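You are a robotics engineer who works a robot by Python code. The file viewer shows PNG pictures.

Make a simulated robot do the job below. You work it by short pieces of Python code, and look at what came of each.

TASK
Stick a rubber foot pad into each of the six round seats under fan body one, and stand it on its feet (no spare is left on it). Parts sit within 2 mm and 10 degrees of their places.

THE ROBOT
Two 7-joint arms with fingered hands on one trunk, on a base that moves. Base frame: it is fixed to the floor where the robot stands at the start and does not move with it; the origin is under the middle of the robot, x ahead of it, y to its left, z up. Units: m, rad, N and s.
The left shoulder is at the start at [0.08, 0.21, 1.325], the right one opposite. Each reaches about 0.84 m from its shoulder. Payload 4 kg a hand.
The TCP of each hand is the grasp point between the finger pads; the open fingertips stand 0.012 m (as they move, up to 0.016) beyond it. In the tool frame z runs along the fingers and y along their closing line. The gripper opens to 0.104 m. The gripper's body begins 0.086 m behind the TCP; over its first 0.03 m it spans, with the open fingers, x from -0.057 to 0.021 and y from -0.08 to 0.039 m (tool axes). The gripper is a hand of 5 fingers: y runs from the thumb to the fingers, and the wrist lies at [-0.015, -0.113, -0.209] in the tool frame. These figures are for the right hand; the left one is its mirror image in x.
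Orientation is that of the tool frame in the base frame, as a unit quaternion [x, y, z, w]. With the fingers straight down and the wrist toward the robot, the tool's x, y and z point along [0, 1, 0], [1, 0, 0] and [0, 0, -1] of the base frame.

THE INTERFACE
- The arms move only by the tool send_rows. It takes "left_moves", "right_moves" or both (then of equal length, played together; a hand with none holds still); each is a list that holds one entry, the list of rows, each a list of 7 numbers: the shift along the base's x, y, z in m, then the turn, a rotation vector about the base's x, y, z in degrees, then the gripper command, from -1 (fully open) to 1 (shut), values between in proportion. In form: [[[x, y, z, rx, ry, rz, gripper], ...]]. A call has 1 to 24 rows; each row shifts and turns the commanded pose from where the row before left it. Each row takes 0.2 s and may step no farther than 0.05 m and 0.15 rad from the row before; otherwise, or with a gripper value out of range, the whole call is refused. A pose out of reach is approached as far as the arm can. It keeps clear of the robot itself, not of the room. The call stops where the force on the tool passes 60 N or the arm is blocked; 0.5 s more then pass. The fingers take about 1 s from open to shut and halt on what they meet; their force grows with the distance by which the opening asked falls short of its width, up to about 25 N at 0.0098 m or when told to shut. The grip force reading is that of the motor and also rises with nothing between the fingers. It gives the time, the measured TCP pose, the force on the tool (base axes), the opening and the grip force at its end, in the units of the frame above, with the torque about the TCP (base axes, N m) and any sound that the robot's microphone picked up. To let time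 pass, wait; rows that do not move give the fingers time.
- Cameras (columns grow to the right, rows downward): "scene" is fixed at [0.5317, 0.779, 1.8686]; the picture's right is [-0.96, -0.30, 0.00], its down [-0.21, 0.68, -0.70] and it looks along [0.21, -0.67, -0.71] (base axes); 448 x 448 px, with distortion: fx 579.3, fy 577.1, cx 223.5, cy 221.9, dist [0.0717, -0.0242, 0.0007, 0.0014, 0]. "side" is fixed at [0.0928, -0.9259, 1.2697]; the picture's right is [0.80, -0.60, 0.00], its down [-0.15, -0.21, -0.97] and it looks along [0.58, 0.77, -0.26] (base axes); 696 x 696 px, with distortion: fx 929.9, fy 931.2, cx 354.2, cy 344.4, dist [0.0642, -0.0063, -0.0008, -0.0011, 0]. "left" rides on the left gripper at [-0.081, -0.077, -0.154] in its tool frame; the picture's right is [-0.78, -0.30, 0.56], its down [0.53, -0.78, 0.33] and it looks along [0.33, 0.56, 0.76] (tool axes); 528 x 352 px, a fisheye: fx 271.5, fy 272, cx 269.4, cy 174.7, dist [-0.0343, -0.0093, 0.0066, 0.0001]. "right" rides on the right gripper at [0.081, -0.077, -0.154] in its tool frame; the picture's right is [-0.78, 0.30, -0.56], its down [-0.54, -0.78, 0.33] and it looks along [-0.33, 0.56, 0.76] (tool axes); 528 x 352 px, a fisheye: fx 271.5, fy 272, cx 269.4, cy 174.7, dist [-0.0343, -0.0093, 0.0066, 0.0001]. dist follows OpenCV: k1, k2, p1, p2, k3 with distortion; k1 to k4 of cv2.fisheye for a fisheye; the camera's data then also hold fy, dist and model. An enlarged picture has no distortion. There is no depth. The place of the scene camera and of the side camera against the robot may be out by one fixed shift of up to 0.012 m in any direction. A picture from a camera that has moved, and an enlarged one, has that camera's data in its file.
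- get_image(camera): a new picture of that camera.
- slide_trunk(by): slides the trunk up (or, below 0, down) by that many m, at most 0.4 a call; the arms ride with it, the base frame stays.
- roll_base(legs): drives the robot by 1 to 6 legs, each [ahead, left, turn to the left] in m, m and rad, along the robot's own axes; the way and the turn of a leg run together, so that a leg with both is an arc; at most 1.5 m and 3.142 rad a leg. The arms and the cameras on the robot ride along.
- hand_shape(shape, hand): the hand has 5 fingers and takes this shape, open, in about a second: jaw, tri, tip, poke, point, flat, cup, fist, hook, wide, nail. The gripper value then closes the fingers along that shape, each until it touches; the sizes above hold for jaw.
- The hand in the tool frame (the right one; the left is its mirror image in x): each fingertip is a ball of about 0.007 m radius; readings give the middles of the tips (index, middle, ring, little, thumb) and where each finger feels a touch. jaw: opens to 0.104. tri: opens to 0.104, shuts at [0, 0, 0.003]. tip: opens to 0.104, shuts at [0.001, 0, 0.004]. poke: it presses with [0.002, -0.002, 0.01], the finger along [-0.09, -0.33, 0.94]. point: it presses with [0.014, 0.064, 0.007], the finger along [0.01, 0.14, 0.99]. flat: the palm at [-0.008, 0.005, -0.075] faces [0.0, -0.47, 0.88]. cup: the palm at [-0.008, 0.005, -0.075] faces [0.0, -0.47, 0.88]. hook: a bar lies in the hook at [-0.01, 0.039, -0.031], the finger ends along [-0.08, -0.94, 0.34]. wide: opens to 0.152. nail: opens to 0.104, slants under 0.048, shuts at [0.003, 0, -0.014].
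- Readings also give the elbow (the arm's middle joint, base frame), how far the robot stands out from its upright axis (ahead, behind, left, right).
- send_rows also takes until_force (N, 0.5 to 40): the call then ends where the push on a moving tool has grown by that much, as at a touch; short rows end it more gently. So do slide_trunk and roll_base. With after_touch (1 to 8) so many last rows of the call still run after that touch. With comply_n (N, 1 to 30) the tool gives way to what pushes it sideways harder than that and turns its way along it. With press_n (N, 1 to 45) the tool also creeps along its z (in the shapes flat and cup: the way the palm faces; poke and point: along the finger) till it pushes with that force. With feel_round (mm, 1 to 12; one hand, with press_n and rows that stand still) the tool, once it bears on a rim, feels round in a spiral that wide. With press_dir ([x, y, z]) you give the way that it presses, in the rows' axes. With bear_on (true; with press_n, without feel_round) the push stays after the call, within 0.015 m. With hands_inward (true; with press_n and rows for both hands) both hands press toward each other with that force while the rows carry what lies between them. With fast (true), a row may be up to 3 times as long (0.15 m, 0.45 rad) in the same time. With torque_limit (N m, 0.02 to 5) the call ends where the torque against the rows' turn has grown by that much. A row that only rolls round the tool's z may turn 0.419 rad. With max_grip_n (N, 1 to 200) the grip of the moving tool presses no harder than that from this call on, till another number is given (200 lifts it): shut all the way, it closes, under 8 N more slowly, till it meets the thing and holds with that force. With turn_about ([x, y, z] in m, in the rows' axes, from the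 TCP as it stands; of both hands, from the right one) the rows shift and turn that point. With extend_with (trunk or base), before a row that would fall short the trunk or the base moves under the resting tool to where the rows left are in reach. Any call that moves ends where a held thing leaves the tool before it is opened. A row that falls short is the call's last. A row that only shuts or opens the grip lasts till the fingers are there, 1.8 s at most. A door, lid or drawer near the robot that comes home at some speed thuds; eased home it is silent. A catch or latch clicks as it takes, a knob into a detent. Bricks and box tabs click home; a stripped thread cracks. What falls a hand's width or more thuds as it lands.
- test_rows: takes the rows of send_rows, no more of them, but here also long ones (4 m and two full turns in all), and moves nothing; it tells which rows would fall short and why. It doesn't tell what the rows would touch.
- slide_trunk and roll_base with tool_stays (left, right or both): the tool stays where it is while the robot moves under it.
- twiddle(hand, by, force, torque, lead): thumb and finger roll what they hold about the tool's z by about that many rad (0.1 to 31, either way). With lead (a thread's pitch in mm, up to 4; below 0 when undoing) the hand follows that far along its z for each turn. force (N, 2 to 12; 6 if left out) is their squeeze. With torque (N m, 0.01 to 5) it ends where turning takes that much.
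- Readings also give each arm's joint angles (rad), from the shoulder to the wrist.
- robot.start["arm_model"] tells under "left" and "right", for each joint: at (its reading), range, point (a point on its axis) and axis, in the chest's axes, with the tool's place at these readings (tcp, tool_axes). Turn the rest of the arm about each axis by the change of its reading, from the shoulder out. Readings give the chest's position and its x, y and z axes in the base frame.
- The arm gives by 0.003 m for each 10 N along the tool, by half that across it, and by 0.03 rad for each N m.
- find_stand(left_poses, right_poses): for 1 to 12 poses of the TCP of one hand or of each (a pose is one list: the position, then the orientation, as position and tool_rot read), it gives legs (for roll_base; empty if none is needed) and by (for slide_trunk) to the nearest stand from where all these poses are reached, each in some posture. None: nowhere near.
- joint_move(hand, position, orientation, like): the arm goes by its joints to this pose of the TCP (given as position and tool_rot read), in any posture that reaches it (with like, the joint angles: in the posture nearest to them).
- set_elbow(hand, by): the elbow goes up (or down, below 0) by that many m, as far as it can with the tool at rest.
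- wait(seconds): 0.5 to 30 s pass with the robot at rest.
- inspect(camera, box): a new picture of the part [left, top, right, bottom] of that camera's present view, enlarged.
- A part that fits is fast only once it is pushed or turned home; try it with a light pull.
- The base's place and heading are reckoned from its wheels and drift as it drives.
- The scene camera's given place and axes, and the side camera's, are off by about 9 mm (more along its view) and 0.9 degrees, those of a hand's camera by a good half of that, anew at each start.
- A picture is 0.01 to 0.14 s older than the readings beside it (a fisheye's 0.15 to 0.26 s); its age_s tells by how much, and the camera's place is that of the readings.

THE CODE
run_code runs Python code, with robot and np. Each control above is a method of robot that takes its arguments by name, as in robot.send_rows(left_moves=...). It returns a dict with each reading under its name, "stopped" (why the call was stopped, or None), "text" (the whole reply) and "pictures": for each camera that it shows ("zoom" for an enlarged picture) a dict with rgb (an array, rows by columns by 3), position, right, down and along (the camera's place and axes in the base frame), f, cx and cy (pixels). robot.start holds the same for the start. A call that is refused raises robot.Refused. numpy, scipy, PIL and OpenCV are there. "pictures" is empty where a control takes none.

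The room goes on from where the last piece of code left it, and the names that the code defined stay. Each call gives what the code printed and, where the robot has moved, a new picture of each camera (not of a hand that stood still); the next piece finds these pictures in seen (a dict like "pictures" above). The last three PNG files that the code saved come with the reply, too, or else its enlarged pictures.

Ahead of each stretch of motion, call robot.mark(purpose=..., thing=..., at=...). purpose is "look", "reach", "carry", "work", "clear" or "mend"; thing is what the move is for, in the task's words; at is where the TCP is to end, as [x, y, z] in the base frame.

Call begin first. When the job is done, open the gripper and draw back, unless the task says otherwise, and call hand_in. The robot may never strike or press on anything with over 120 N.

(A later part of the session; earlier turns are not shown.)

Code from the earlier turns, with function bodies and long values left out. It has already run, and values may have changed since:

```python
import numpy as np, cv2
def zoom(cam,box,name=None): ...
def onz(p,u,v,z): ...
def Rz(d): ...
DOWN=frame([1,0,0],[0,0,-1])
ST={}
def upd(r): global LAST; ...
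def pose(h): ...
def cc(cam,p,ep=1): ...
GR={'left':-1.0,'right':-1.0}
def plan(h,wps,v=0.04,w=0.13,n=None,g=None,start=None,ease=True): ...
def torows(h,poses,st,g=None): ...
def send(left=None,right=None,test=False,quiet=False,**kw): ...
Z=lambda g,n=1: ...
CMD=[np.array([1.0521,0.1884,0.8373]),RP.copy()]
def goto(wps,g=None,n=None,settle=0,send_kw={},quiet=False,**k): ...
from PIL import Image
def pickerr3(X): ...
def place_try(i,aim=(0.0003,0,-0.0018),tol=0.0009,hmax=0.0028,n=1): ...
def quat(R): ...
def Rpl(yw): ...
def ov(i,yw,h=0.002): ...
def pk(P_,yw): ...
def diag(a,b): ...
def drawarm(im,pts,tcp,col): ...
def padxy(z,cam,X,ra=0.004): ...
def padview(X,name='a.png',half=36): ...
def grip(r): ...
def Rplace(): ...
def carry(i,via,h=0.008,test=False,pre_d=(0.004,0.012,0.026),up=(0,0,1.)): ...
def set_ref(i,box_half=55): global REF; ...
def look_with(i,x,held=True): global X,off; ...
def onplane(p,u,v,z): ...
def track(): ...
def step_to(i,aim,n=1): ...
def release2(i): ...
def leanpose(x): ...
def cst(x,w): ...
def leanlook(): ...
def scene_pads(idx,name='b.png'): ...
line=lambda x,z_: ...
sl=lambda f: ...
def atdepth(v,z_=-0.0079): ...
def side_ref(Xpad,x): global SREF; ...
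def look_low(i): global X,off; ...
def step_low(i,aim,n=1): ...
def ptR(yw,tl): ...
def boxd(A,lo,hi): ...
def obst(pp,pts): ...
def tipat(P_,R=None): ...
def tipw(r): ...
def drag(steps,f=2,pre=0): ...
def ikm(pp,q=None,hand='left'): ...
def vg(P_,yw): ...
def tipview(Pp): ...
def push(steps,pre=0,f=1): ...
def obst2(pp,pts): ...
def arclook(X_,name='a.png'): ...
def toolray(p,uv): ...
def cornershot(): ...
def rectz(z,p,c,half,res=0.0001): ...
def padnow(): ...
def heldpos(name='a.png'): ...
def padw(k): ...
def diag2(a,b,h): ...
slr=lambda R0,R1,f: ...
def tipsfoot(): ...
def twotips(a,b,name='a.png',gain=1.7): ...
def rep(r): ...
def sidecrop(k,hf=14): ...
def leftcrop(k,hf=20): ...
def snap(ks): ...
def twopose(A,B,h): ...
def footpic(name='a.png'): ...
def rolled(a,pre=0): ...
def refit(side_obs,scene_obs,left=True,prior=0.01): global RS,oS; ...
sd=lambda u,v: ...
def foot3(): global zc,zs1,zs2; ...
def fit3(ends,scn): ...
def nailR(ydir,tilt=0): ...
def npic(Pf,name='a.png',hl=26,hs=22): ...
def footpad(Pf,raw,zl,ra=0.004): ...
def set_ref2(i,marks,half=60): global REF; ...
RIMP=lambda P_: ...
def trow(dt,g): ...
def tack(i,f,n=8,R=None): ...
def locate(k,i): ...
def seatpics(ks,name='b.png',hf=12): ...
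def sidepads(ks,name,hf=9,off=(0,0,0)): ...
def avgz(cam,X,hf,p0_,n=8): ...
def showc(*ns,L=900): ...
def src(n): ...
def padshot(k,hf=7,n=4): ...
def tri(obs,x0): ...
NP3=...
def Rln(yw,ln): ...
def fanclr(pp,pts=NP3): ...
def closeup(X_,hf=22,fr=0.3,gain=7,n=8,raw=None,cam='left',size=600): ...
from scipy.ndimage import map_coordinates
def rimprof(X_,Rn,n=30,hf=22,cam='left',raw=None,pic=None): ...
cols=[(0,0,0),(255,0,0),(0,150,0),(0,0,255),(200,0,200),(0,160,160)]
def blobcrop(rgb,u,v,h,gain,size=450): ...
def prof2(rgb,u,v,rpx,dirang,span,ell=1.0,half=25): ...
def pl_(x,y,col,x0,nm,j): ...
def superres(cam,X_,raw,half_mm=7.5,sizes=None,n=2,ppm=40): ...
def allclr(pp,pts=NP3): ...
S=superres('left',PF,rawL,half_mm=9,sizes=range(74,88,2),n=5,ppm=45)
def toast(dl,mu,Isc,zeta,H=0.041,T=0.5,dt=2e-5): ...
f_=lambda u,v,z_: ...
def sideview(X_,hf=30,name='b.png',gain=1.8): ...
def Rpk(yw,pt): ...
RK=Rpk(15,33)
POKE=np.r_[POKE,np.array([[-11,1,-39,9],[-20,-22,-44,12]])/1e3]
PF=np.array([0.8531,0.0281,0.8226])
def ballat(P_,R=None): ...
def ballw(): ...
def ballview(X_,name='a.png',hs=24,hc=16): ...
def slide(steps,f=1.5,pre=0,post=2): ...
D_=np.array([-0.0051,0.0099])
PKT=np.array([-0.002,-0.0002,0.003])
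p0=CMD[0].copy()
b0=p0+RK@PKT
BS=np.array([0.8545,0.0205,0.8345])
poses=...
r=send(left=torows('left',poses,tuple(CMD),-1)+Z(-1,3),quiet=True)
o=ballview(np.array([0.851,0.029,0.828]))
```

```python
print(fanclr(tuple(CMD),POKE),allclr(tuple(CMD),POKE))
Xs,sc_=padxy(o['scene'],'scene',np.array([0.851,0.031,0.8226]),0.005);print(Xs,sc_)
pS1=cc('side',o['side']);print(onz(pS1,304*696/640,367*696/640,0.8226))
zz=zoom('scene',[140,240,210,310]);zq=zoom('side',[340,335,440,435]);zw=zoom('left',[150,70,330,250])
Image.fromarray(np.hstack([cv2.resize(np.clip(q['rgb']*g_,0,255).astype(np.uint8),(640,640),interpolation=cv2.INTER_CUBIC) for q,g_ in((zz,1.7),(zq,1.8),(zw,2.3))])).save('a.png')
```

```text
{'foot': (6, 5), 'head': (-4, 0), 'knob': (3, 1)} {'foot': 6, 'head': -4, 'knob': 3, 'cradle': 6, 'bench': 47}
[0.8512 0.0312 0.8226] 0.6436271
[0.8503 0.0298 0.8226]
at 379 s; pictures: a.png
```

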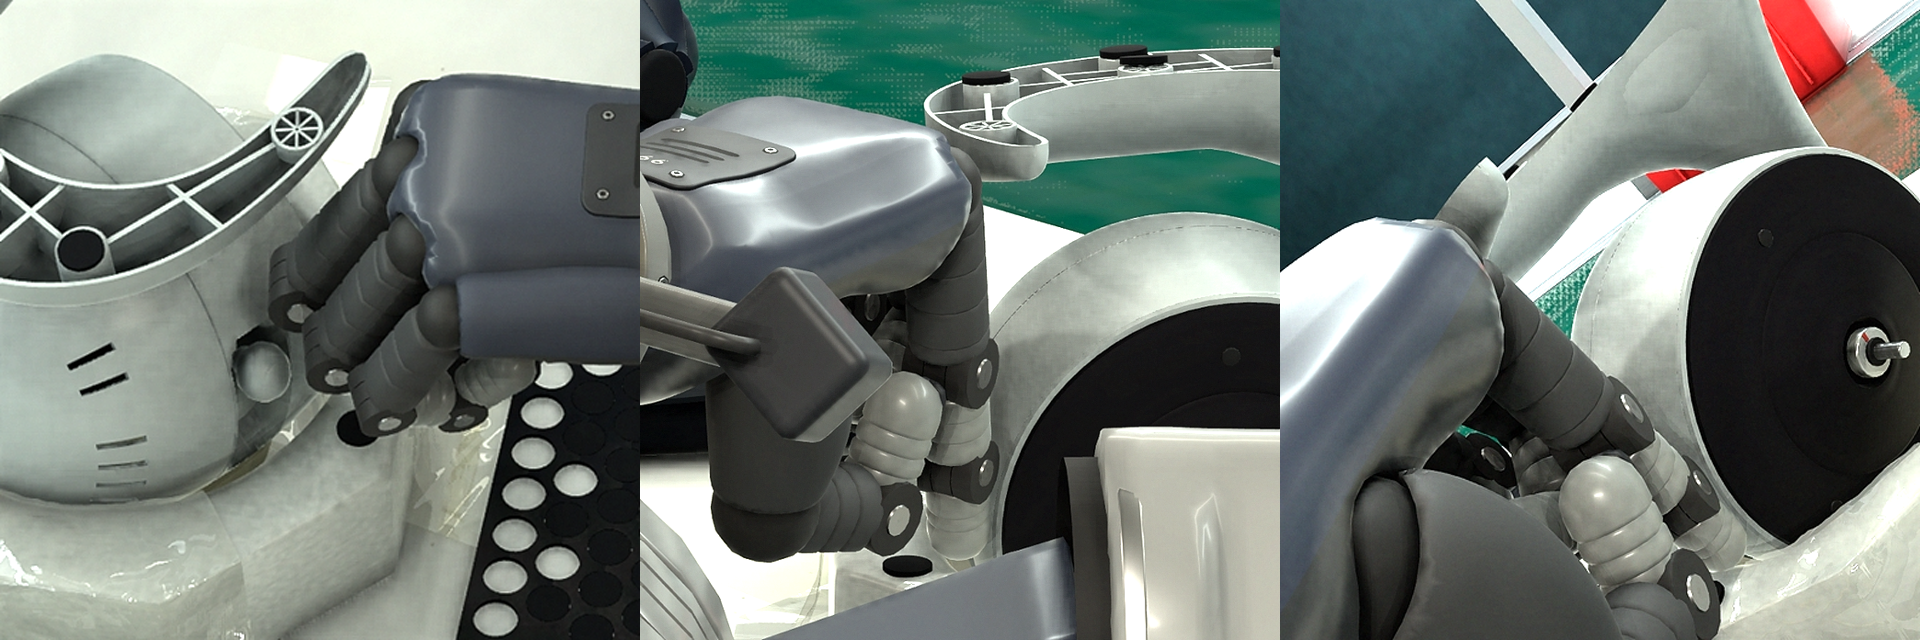

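```python
POKE[:3,:3]=np.array([[-2,-0.2,3],[-3,3.5,-7],[-4.5,8,-18]])/1e3
r=goto([(CMD[0]+[0,0,-0.0035],RK)],g=-1,n=1,quiet=True)
U=np.array([-0.32,0.95])
r=slide([U*0.003,U*0.004,U*0.004],1.0,pre=4,post=2)
o=ballview(np.array([0.848,0.037,0.828]))
Xs,sc_=padxy(o['scene'],'scene',np.array([0.8485,0.039,0.8226]),0.006);print(Xs,sc_)
```

```text
None [0.5, -0.47, 1.02] [-0.0018, -0.0012, 0.0086] [-0.0021, 0.0008, 0.0033] [0.8521 0.0302 0.8272]
[0.8468 0.0401 0.8226] 0.312221
at 382 s; pictures: scene, left, side, a.png
```

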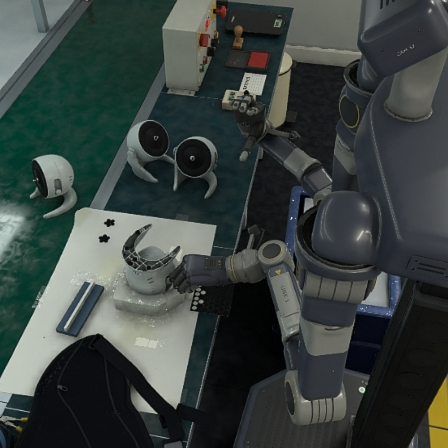

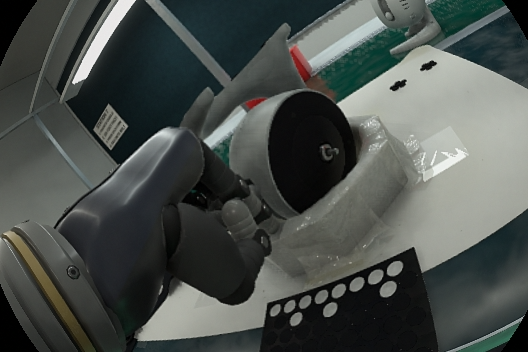

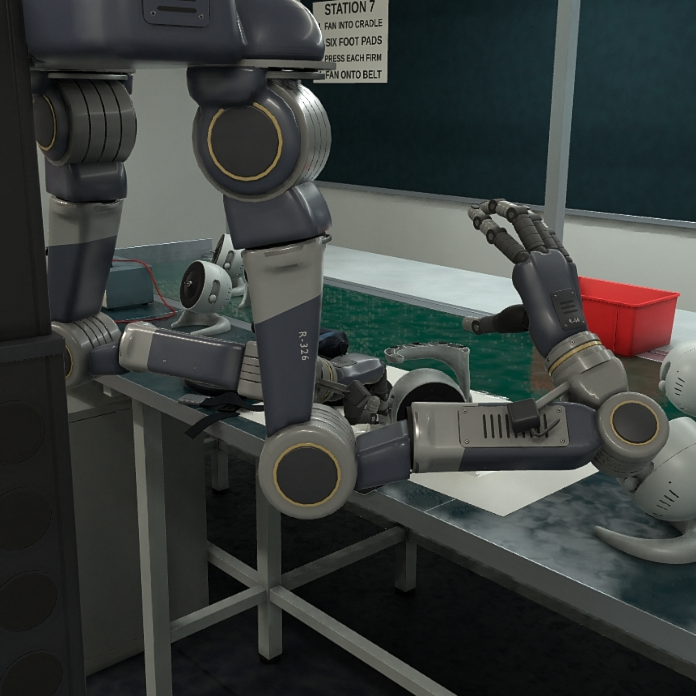

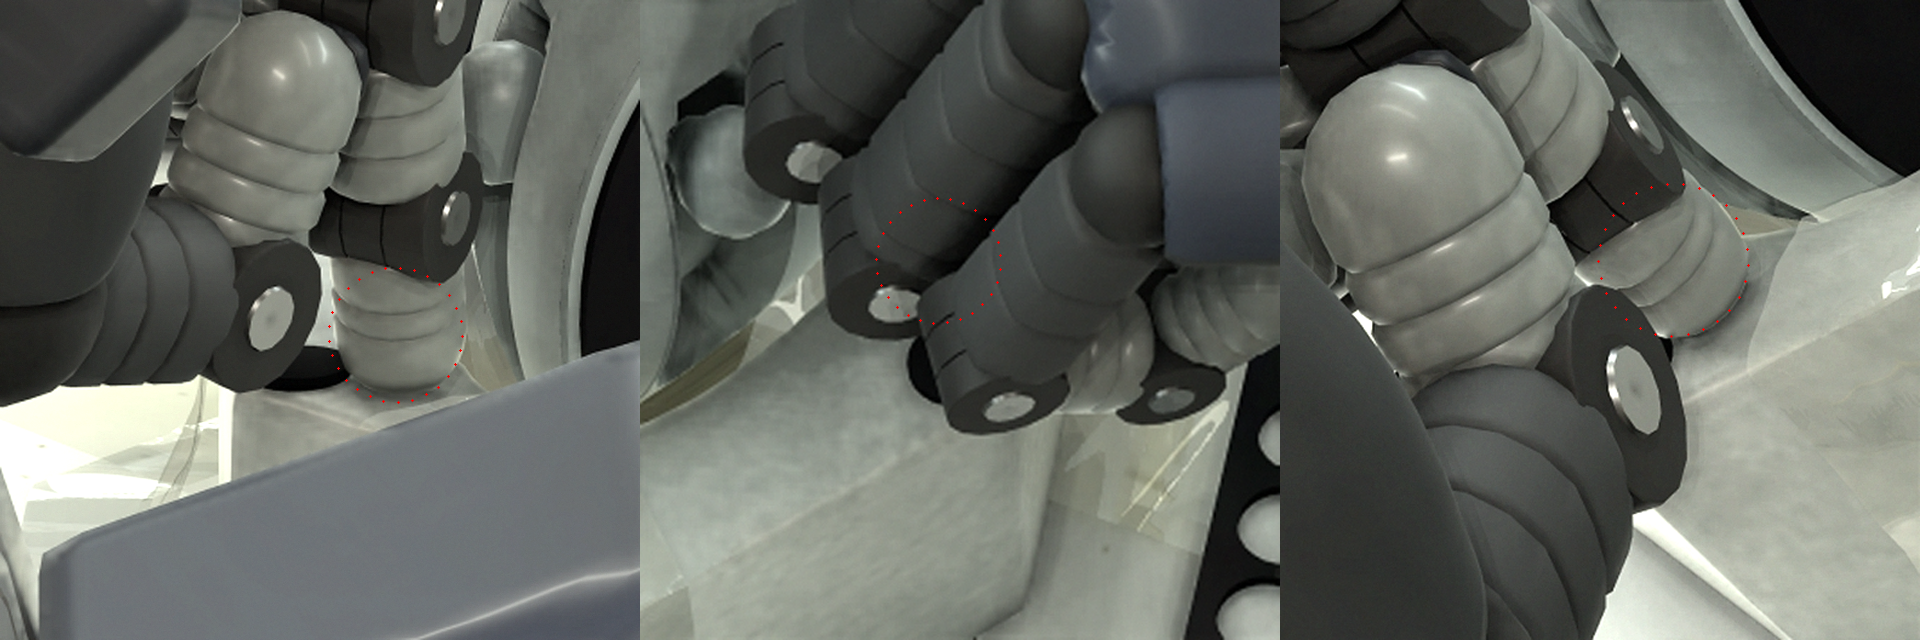

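```python
U=np.array([-0.56,0.83])
r=slide([U*0.003,U*0.0037,U*0.0033],1.0,pre=0,post=3);print([l for l in r['text'].split('\n') if 'heard' in l])
o=ballview(np.array([0.84,0.048,0.80]),hs=34,hc=26)
```

```text
None [0.42, -0.53, 1.23] [-0.0028, -0.0043, 0.0084] [-0.002, 0.0002, 0.0033] [0.8459 0.0388 0.8274]
[]
at 383 s; pictures: scene, left, side, a.png
```

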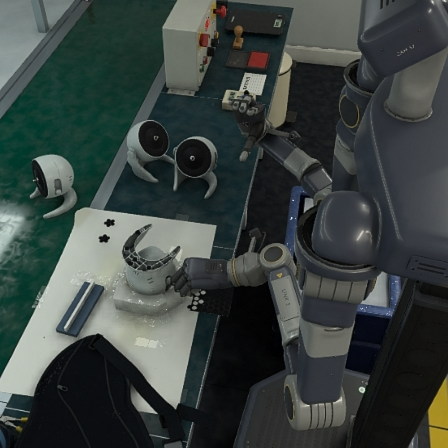

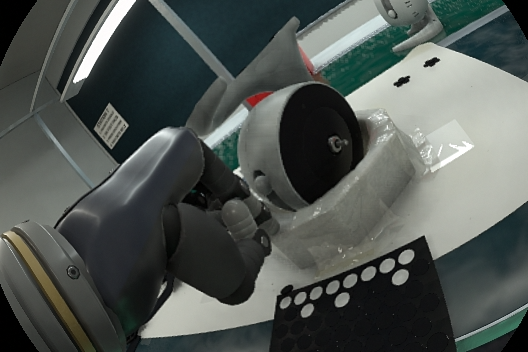

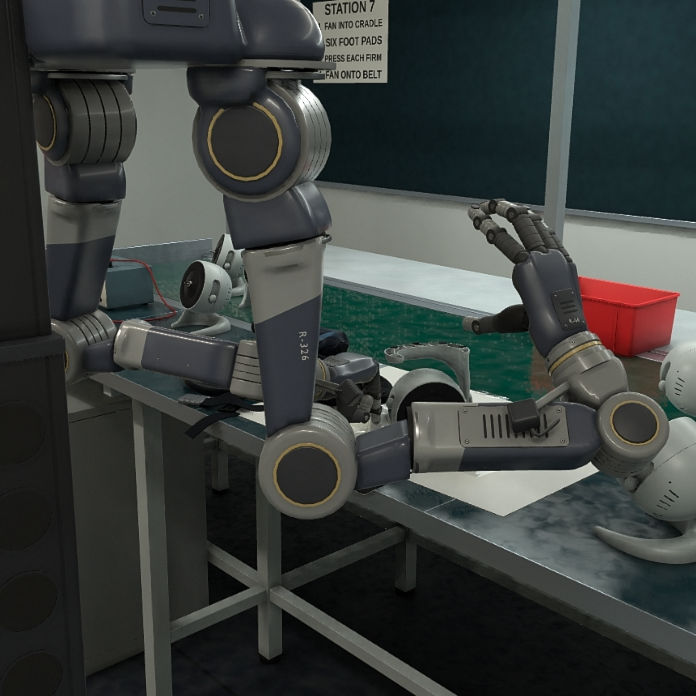

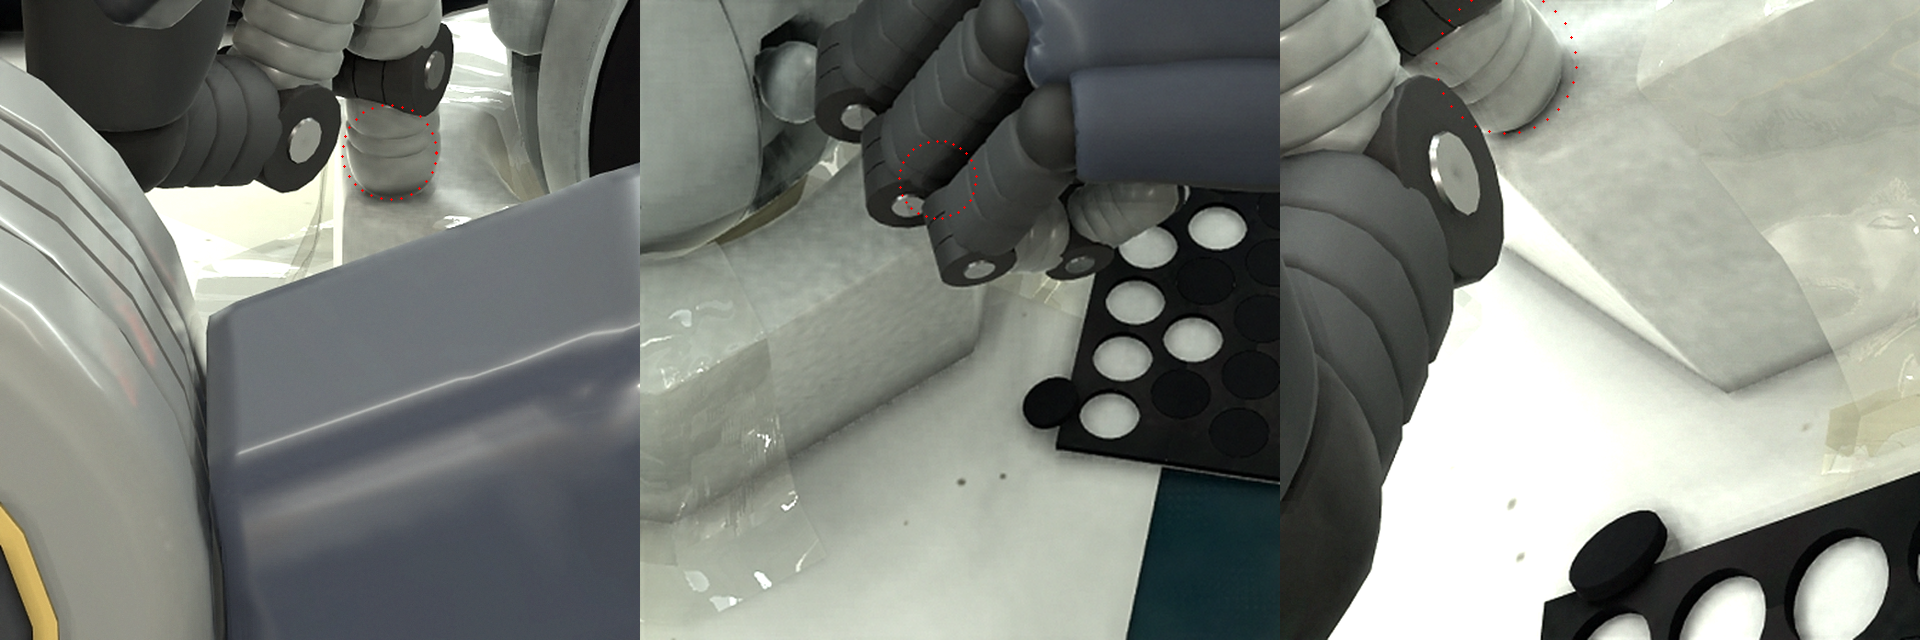

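```python
pA=cc('left',o['left']);pB=cc('scene',o['scene'])
PQ,rs_=tri([(pA,((1618-1280)*528/640,556*528/640),1),(pB,((1050-640)*448/640,403*448/640),0.5)],[0.82,0.055,0.783]);print(PQ,rs_)
rawL=cc('left',robot.get_image(camera='left')['pictures']['left'])
Xl=onz(pA,(1618-1280)*528/640,556*528/640,0.783);print(Xl,np.linalg.norm(Xl-rawL['position']))
SRP=superres('left',Xl,rawL,half_mm=9,sizes=range(74,88,2),n=6,ppm=50)
Image.fromarray(np.clip(SRP*16,0,255).astype(np.uint8)).save('a.png')
```

```text
[0.8208 0.0514 0.7846] [ 0.7 -3.9  3.6  3. ]
[0.8214 0.0529 0.783 ] 0.21207372247229356
at 383 s; pictures: a.png
```

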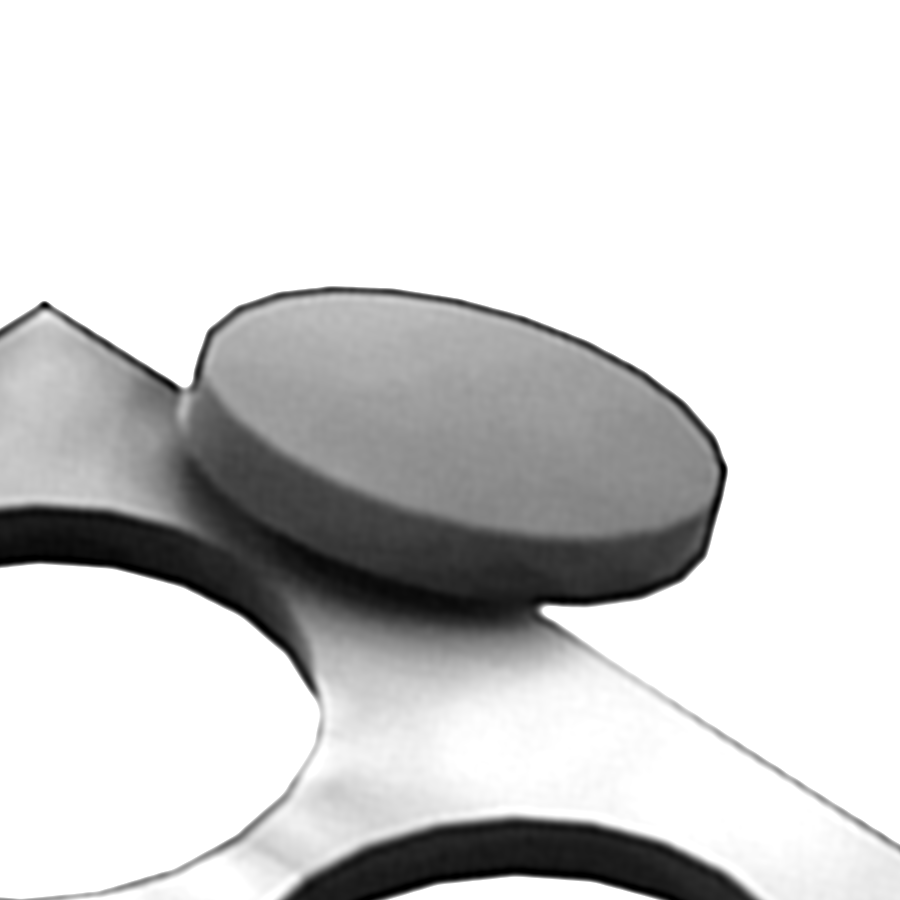

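```python
def edgeprof(I,c0,c1,r0,r1,n=40,deg=3):
    Ib=cv2.GaussianBlur(I,(0,0),2);cs=np.arange(c0,c1);rr=np.linspace(r0,r1,len(cs))
    e=np.array([int(r_)-18+np.argmin(np.diff(Ib[int(r_)-18:int(r_)+18,c])) for c,r_ in zip(cs,rr)]);pf=np.polyfit(cs,e,deg);ef=np.polyval(pf,cs);sl=np.polyval(np.polyder(pf),cs);x=np.arange(-n,n)
    return x,np.mean([map_coordinates(I,[e_+x/np.hypot(1,s_),c-x*s_/np.hypot(1,s_)],order=1) for e_,c,s_ in zip(ef,cs,sl)],0)
def width(x,P_):
    hi=P_[np.abs(x+16).argmin()];lo=P_[np.abs(x-14).argmin()];f=(hi-P_)/(hi-lo);m=(x>-16)&(x<14);f=np.maximum.accumulate(f[m])
    return round(float(np.interp(.9,f,x[m])-np.interp(.1,f,x[m])),1)
im=np.full((700,1500,3),255,np.uint8)
for j,(nm,a_) in enumerate([('pad left',(270,360,440,493)),('pad mid',(380,500,503,535)),('pad right',(520,660,538,532)),('hole 1',(20,130,507,514)),('hole 2',(450,600,826,826))]):
    x,P_=edgeprof(SRP,*a_);print(nm,width(x,P_));hi=P_[:15].mean();lo=P_[56]
    cv2.polylines(im,[np.c_[(x+40)*18,560-np.clip((P_-lo)/(hi-lo),-.3,1.2)*450].astype(np.int32)],False,cols[j],2);cv2.putText(im,nm,(20,400+40*j),0,1,cols[j],2)
Image.fromarray(im).save('a.png')
```

```text
pad left 11.2
pad mid 12.0
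pad right 12.1
hole 1 6.9
hole 2 7.4
at 383 s; pictures: a.png
```

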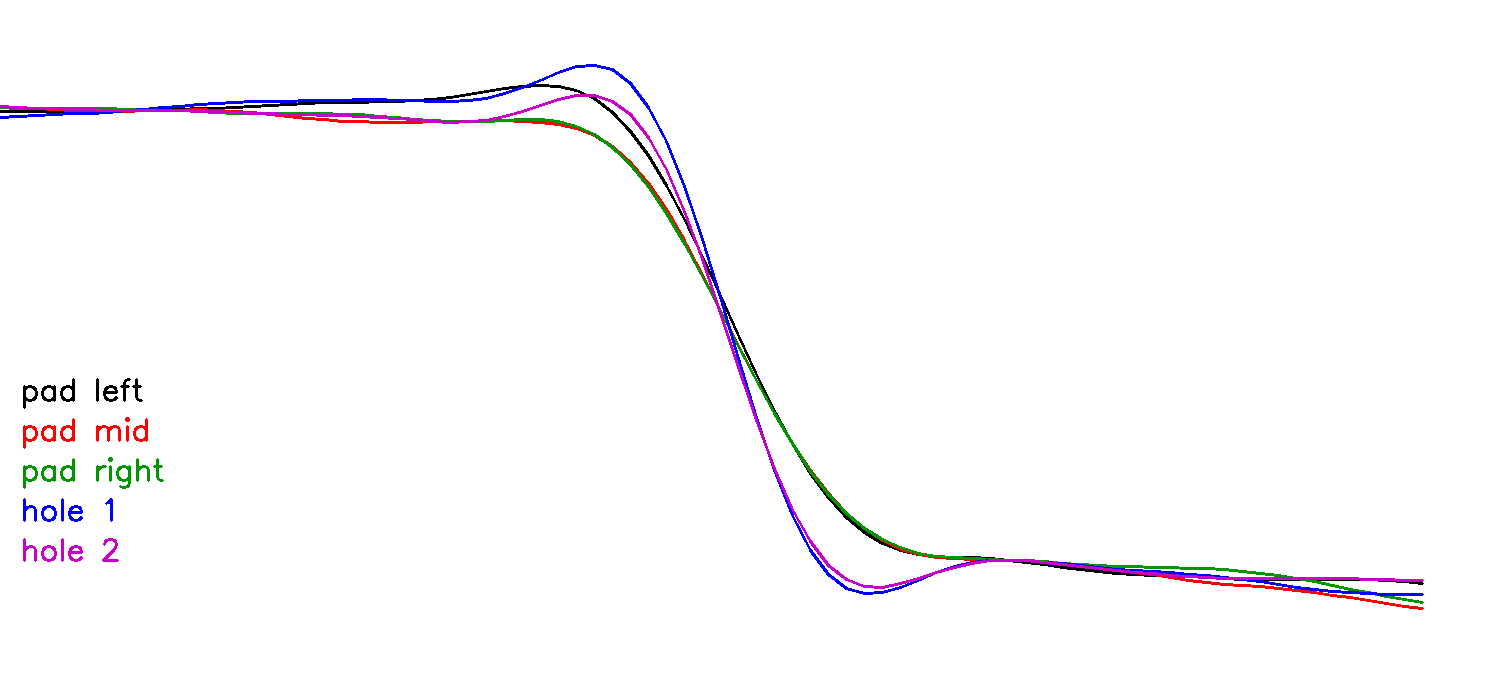

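```python
SRP0=SRP.copy();SR_flipped=S.copy()
RK2=Rpk(55,33);PQ=np.array([0.8208,0.0525,0.7830]);U=np.array([0.48,0.88])
BS=np.r_[PQ[:2]-U*0.0125,0.7925]
CMD[0],CMD[1]=pose('left')[0].copy(),RK;p0=CMD[0].copy()
pre=[(p0+[-0.001,0,0.004],RK)]
wps=[ballat([0.826,0.039,0.834],slr(RK,RK2,0.3)),ballat(BS+[-0.001,-0.001,0.016],slr(RK,RK2,0.85)),ballat(BS,RK2)]
poses,_=plan('left',wps,start=pre[-1],v=0.022,w=0.12);poses=pre+poses
cl=[allclr(q,POKE) for q in poses];print([min(c.values()) for c in cl],cl[-1])
rows=torows('left',poses,tuple(CMD),-1);t=robot.test_rows(left_moves=[rows])['text'];print(t[:40])
if t.startswith('every') and min(min(c.values()) for c in cl)>=2:
    robot.mark(purpose='mend',thing='dropped rubber foot pad (off the sheet)',at=[float(a) for a in poses[-1][0]])
    r=send(left=rows+Z(-1,2),quiet=True);CMD[0],CMD[1]=poses[-1];print(r['stopped'],r['left_wrist_force'],r.get('left_touch'),ballw(),BS)
    o=ballview(PQ+[0,0,0.003],hc=18)
```

```text
[1, 3, 9, 12, 14, 17, 12, 4] {'foot': 54, 'head': 41, 'knob': 39, 'cradle': 15, 'bench': 4}
every row is in reach
left fingertips at
at 383 s; pictures: scene, side
```

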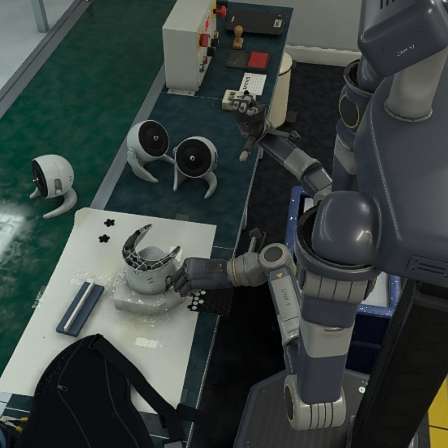

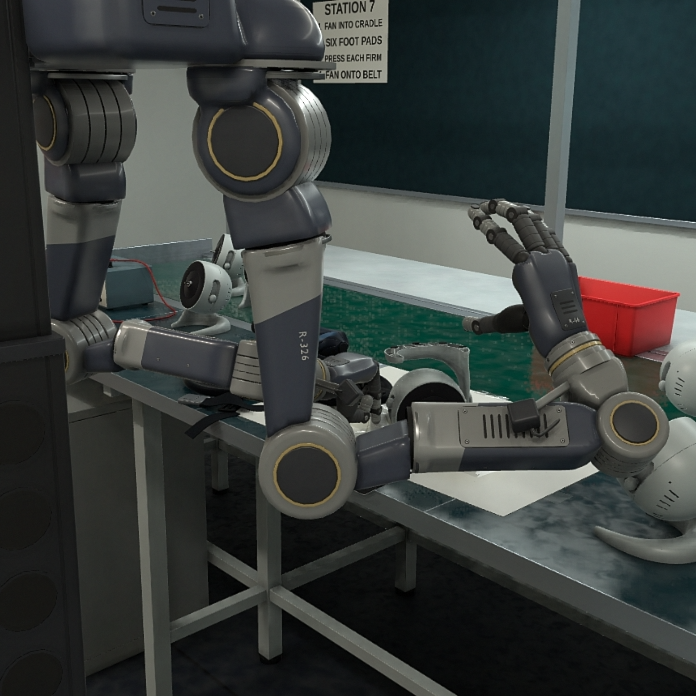

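```python
robot.mark(purpose='mend',thing='dropped rubber foot pad (off the sheet)',at=[float(a) for a in poses[-1][0]])
r=send(left=rows+Z(-1,2),quiet=True);CMD[0],CMD[1]=poses[-1];print(r['stopped'],r['left_wrist_force'],r.get('left_touch'),ballw(),BS)
o=ballview(PQ+[0,0,0.003],hc=18)
```

```text
None [0.2, 0.6, -0.5] None [0.816 0.04  0.79 ] [0.8148 0.0415 0.7925]
at 386 s; pictures: scene, left, side, a.png
```

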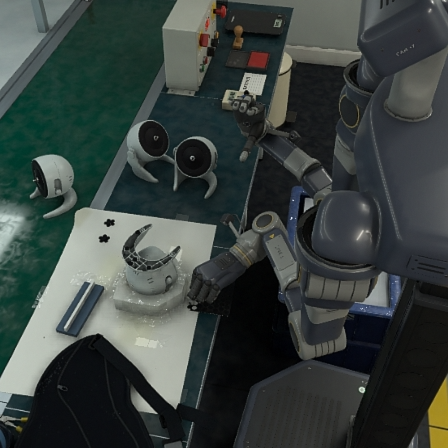

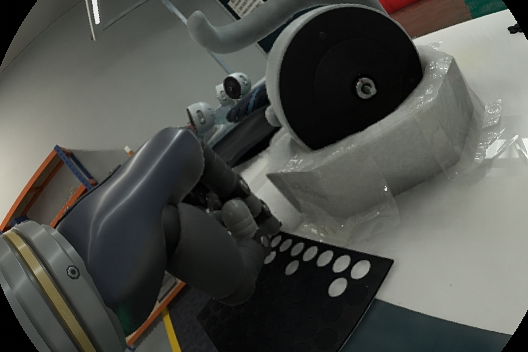

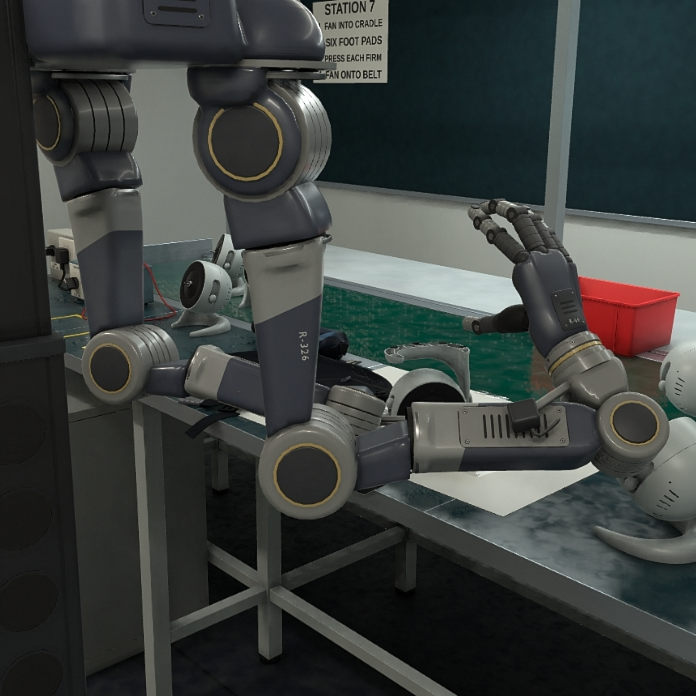

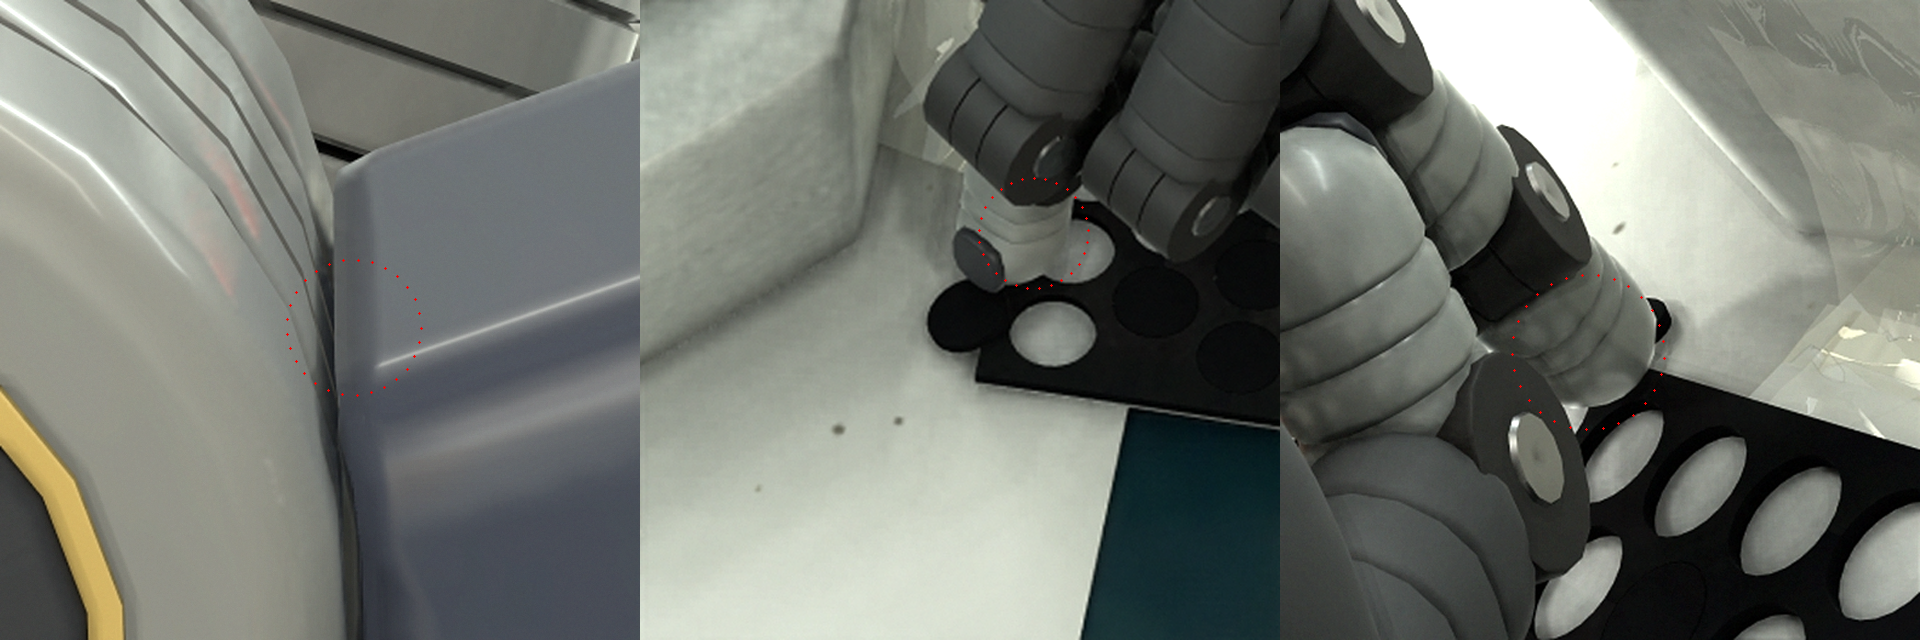

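```python
pB=cc('scene',o['scene']);sc2=lambda u,v,z_:onz(pB,(u-640)*448/640,v*448/640,z_)
Pp=sc2(967,315,0.783);Bb=sc2(1013,233,0.792);print(Pp,Bb,(Pp-Bb)[:2]/np.linalg.norm((Pp-Bb)[:2]),np.linalg.norm((Pp-Bb)[:2]))
U=(Pp-Bb)[:2]/np.linalg.norm((Pp-Bb)[:2])
r=goto([(CMD[0]+[-0.001,0.0003,-0.002],RK2)],g=-1,n=1,quiet=True)
U2=np.array([0.36,0.93])
r=slide([U2*0.004,U2*0.005,U2*0.005,U2*0.003],0.9 if False else 1.0,pre=3,post=2)
o=ballview(PQ+[0.004,0.013,0.002],hc=18)
Xs,sc_=padxy(o['scene'],'scene',np.array([0.825,0.068,0.782]),0.008);print(Xs,sc_)
```

```text
[0.8217 0.05   0.783 ] [0.8179 0.0422 0.792 ] [0.4427 0.8967] 0.008689608556665479
None [-0.08, -0.06, 0.47] [-0.0024, -0.0027, 0.0075] [-0.0016, 0.0003, 0.0034] [0.82   0.0582 0.7882]
[0.8267 0.0606 0.782 ] 0.60402715
at 388 s; pictures: scene, left, side, a.png
```

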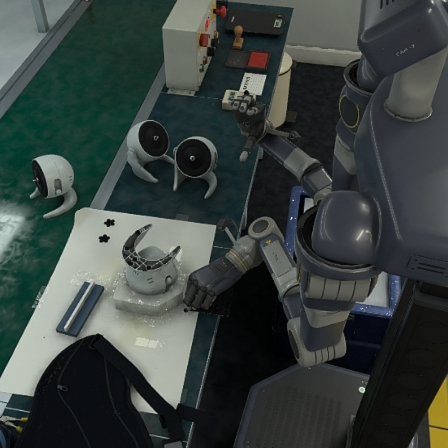

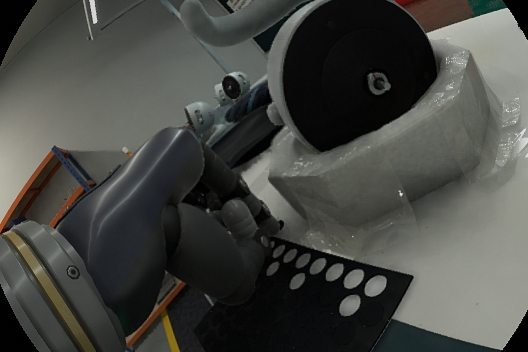

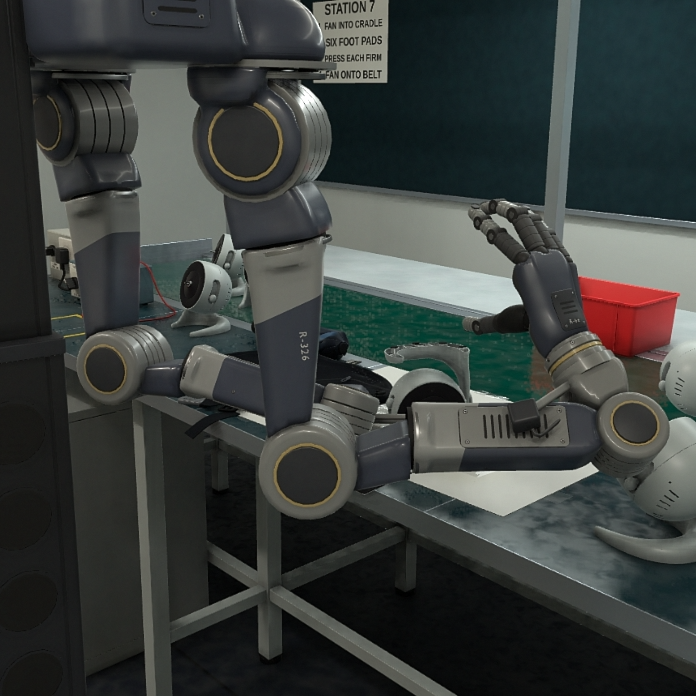

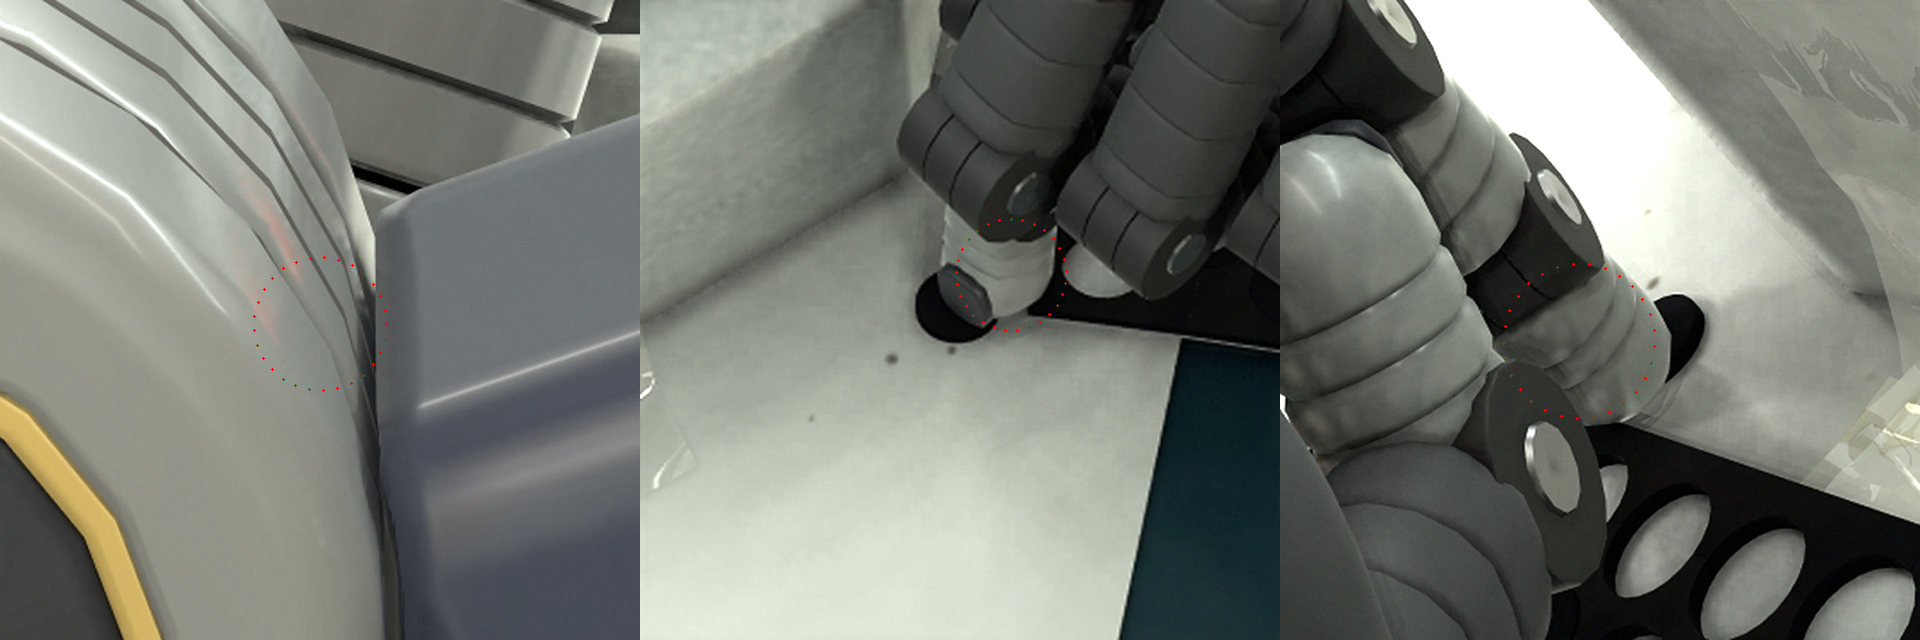

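```python
pB=cc('scene',o['scene']);Bb=sc2(997,270,0.7895);print('ball in scene frame',Bb)
Pp=np.array([0.8267,0.0606]);d=np.r_[Pp+[0.0,-0.012]-Bb[:2],0]
CMD[0],CMD[1]=pose('left')[0].copy(),RK2;p0=CMD[0].copy()
poses=[(p0+[-0.0005,0,0.002],RK2),(p0+d*0.3+[0,-0.001,0.005],RK2),(p0+d*0.85+[0,-0.001,0.004],RK2),(p0+d+[0,0,0.0003],RK2)]
print(d,[min(allclr(q,POKE[1:]).values()) for q in poses])
r=send(left=torows('left',poses,tuple(CMD),-1),quiet=True);CMD[0],CMD[1]=poses[-1]
U2=np.array([0.0,1.0])
r=slide([U2*0.004,U2*0.005,U2*0.004],1.0,pre=5,post=2)
o=ballview(np.r_[Pp+[0,0.01],0.784],hc=18)
Xs,sc_=padxy(o['scene'],'scene',np.r_[Pp+[0,0.01],0.782],0.008);print(Xs,sc_)
```

```text
ball in scene frame [0.8215 0.059  0.7895]
[ 0.0052 -0.0104  0.    ] [11, 11, 6, 5]
None [-0.21, -1.7, 2.64] [-0.0027, -0.0034, 0.0091] [-0.0016, 0.0002, 0.0027] [0.8246 0.0588 0.7876]
[0.8211 0.067  0.782 ] 0.12706491
at 391 s; pictures: scene, left, side, a.png
```

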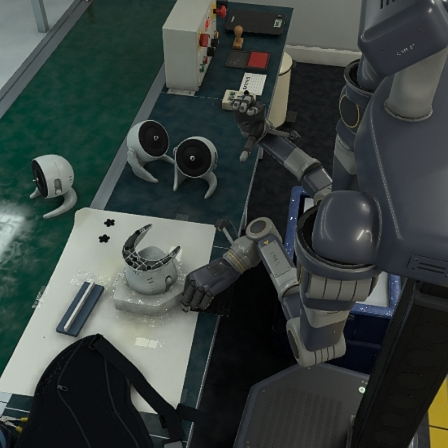

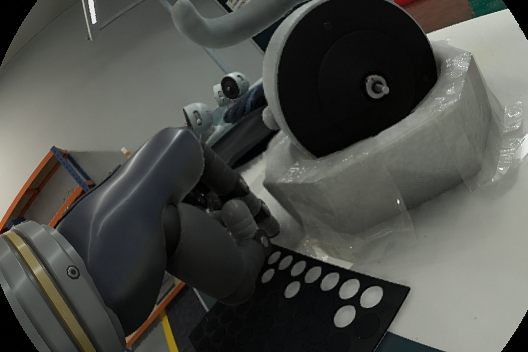

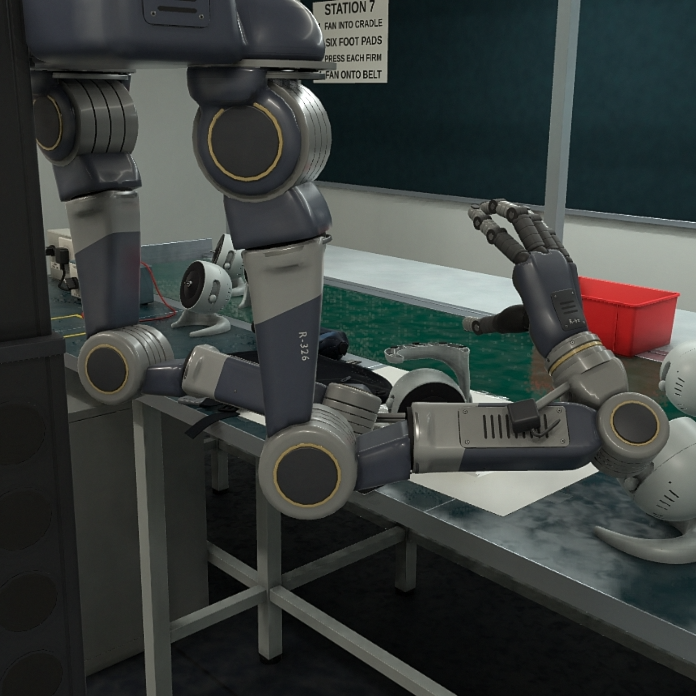

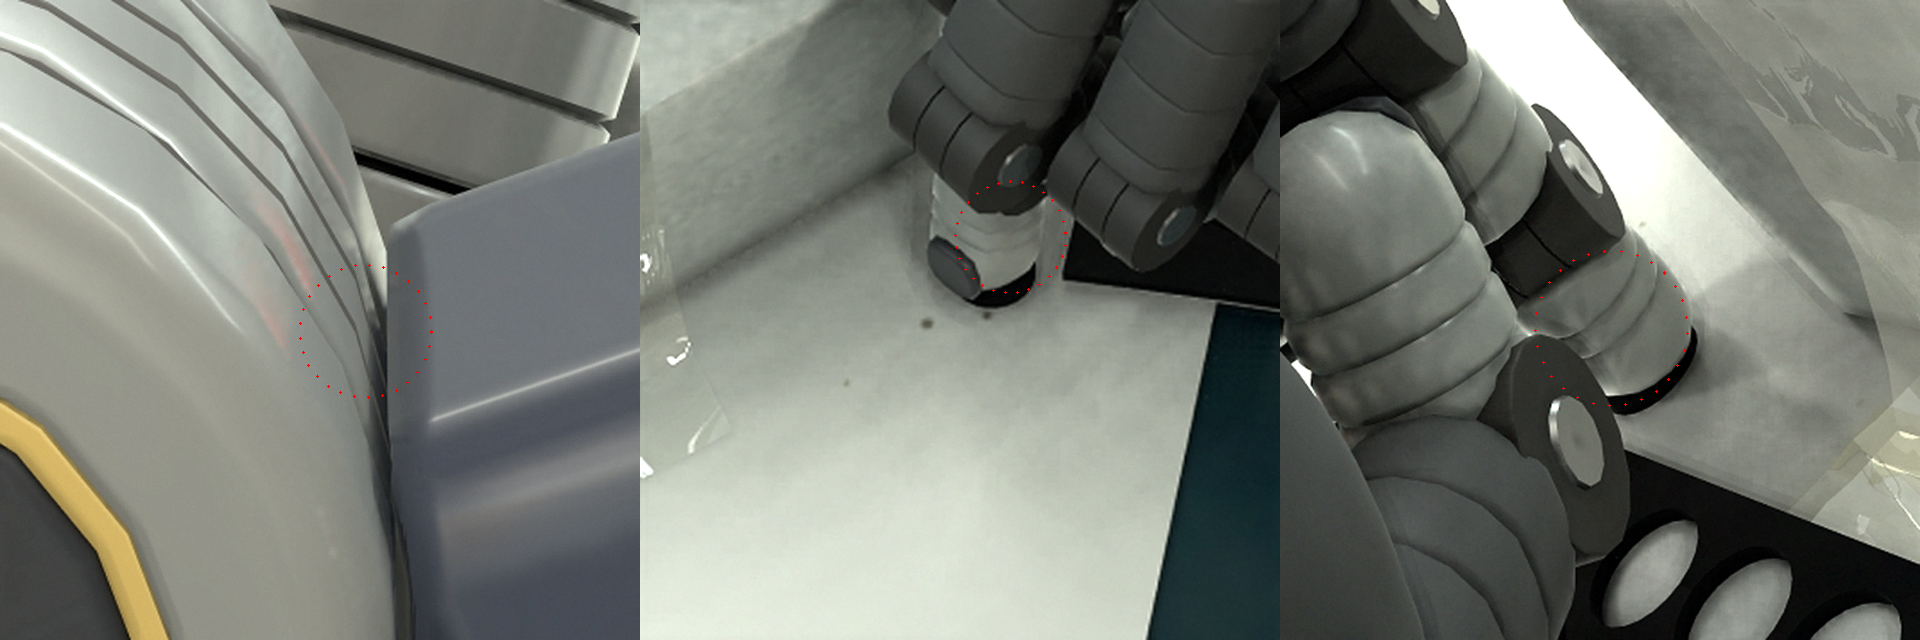

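```python
PQ=np.array([0.8262,0.0618,0.782]);RQ=Rz(52)@DOWN;PK=np.array([0.0006,0.0002,-0.0079]);tQ=PQ-RQ@PK
stage=tQ+[-0.006,0,0.058]
CMD[0],CMD[1]=pose('left')[0].copy(),RK2;p0=CMD[0].copy()
pre=[(p0+[0,0,0.002],RK2),(p0+[-0.001,0,0.008],RK2)]
poses,_=plan('left',[(stage,RQ)],start=pre[-1],v=0.025,w=0.13);poses=pre+poses
OPEN=np.r_[NP3,np.array([[0,60,3,8],[0,-61,2,9],[0,62,-20,10],[0,-58,-25,11]])/1e3]
cl=[min(allclr(q,POKE).values()) for q in poses];print(cl,allclr((stage,RQ),OPEN),allclr((tQ,RQ)))
rows=torows('left',poses,tuple(CMD),-1);t=robot.test_rows(left_moves=[rows])['text'];print(t[:40])
if t.startswith('every') and min(cl[1:])>=4 and min(allclr((stage,RQ),OPEN).values())>8:
    robot.mark(purpose='reach',thing='rubber foot pad',at=[float(a) for a in tQ])
    r=send(left=rows,quiet=True);CMD[0],CMD[1]=poses[-1];print(r['stopped'])
    r=upd(robot.hand_shape(shape='nail',hand='left'));GR['left']=-1;print(r['left_fingertips'],r['left_wrist_force'])
    raw,zl,zs=padview(PQ,half=44);print(padxy(zl,'left',PQ),padxy(zs,'scene',PQ))
```

```text
[0, 6, 10, 13, 16, 18, 19, 20] {'foot': 28, 'head': 38, 'knob': 36, 'cradle': 17, 'bench': 40} {'foot': 37, 'head': 29, 'knob': 30, 'cradle': 10, 'bench': -1}
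every row is in reach
left fingertips at
None
[[0.0006, 0.049, 0.0046], [0.0098, -0.0036, -0.0471], [0.0257, -0.0071, -0.0555], [0.0362, -0.0088, -0.0608], [0.0, -0.0555, 0.002]] [-0.3, 0.4, -0.3]
(array([0.8243, 0.0606, 0.782 ]), np.float32(1.0)) (array([0.8266, 0.0606, 0.782 ]), np.float32(0.9899308))
at 395 s; pictures: scene, left, side, a.png
```

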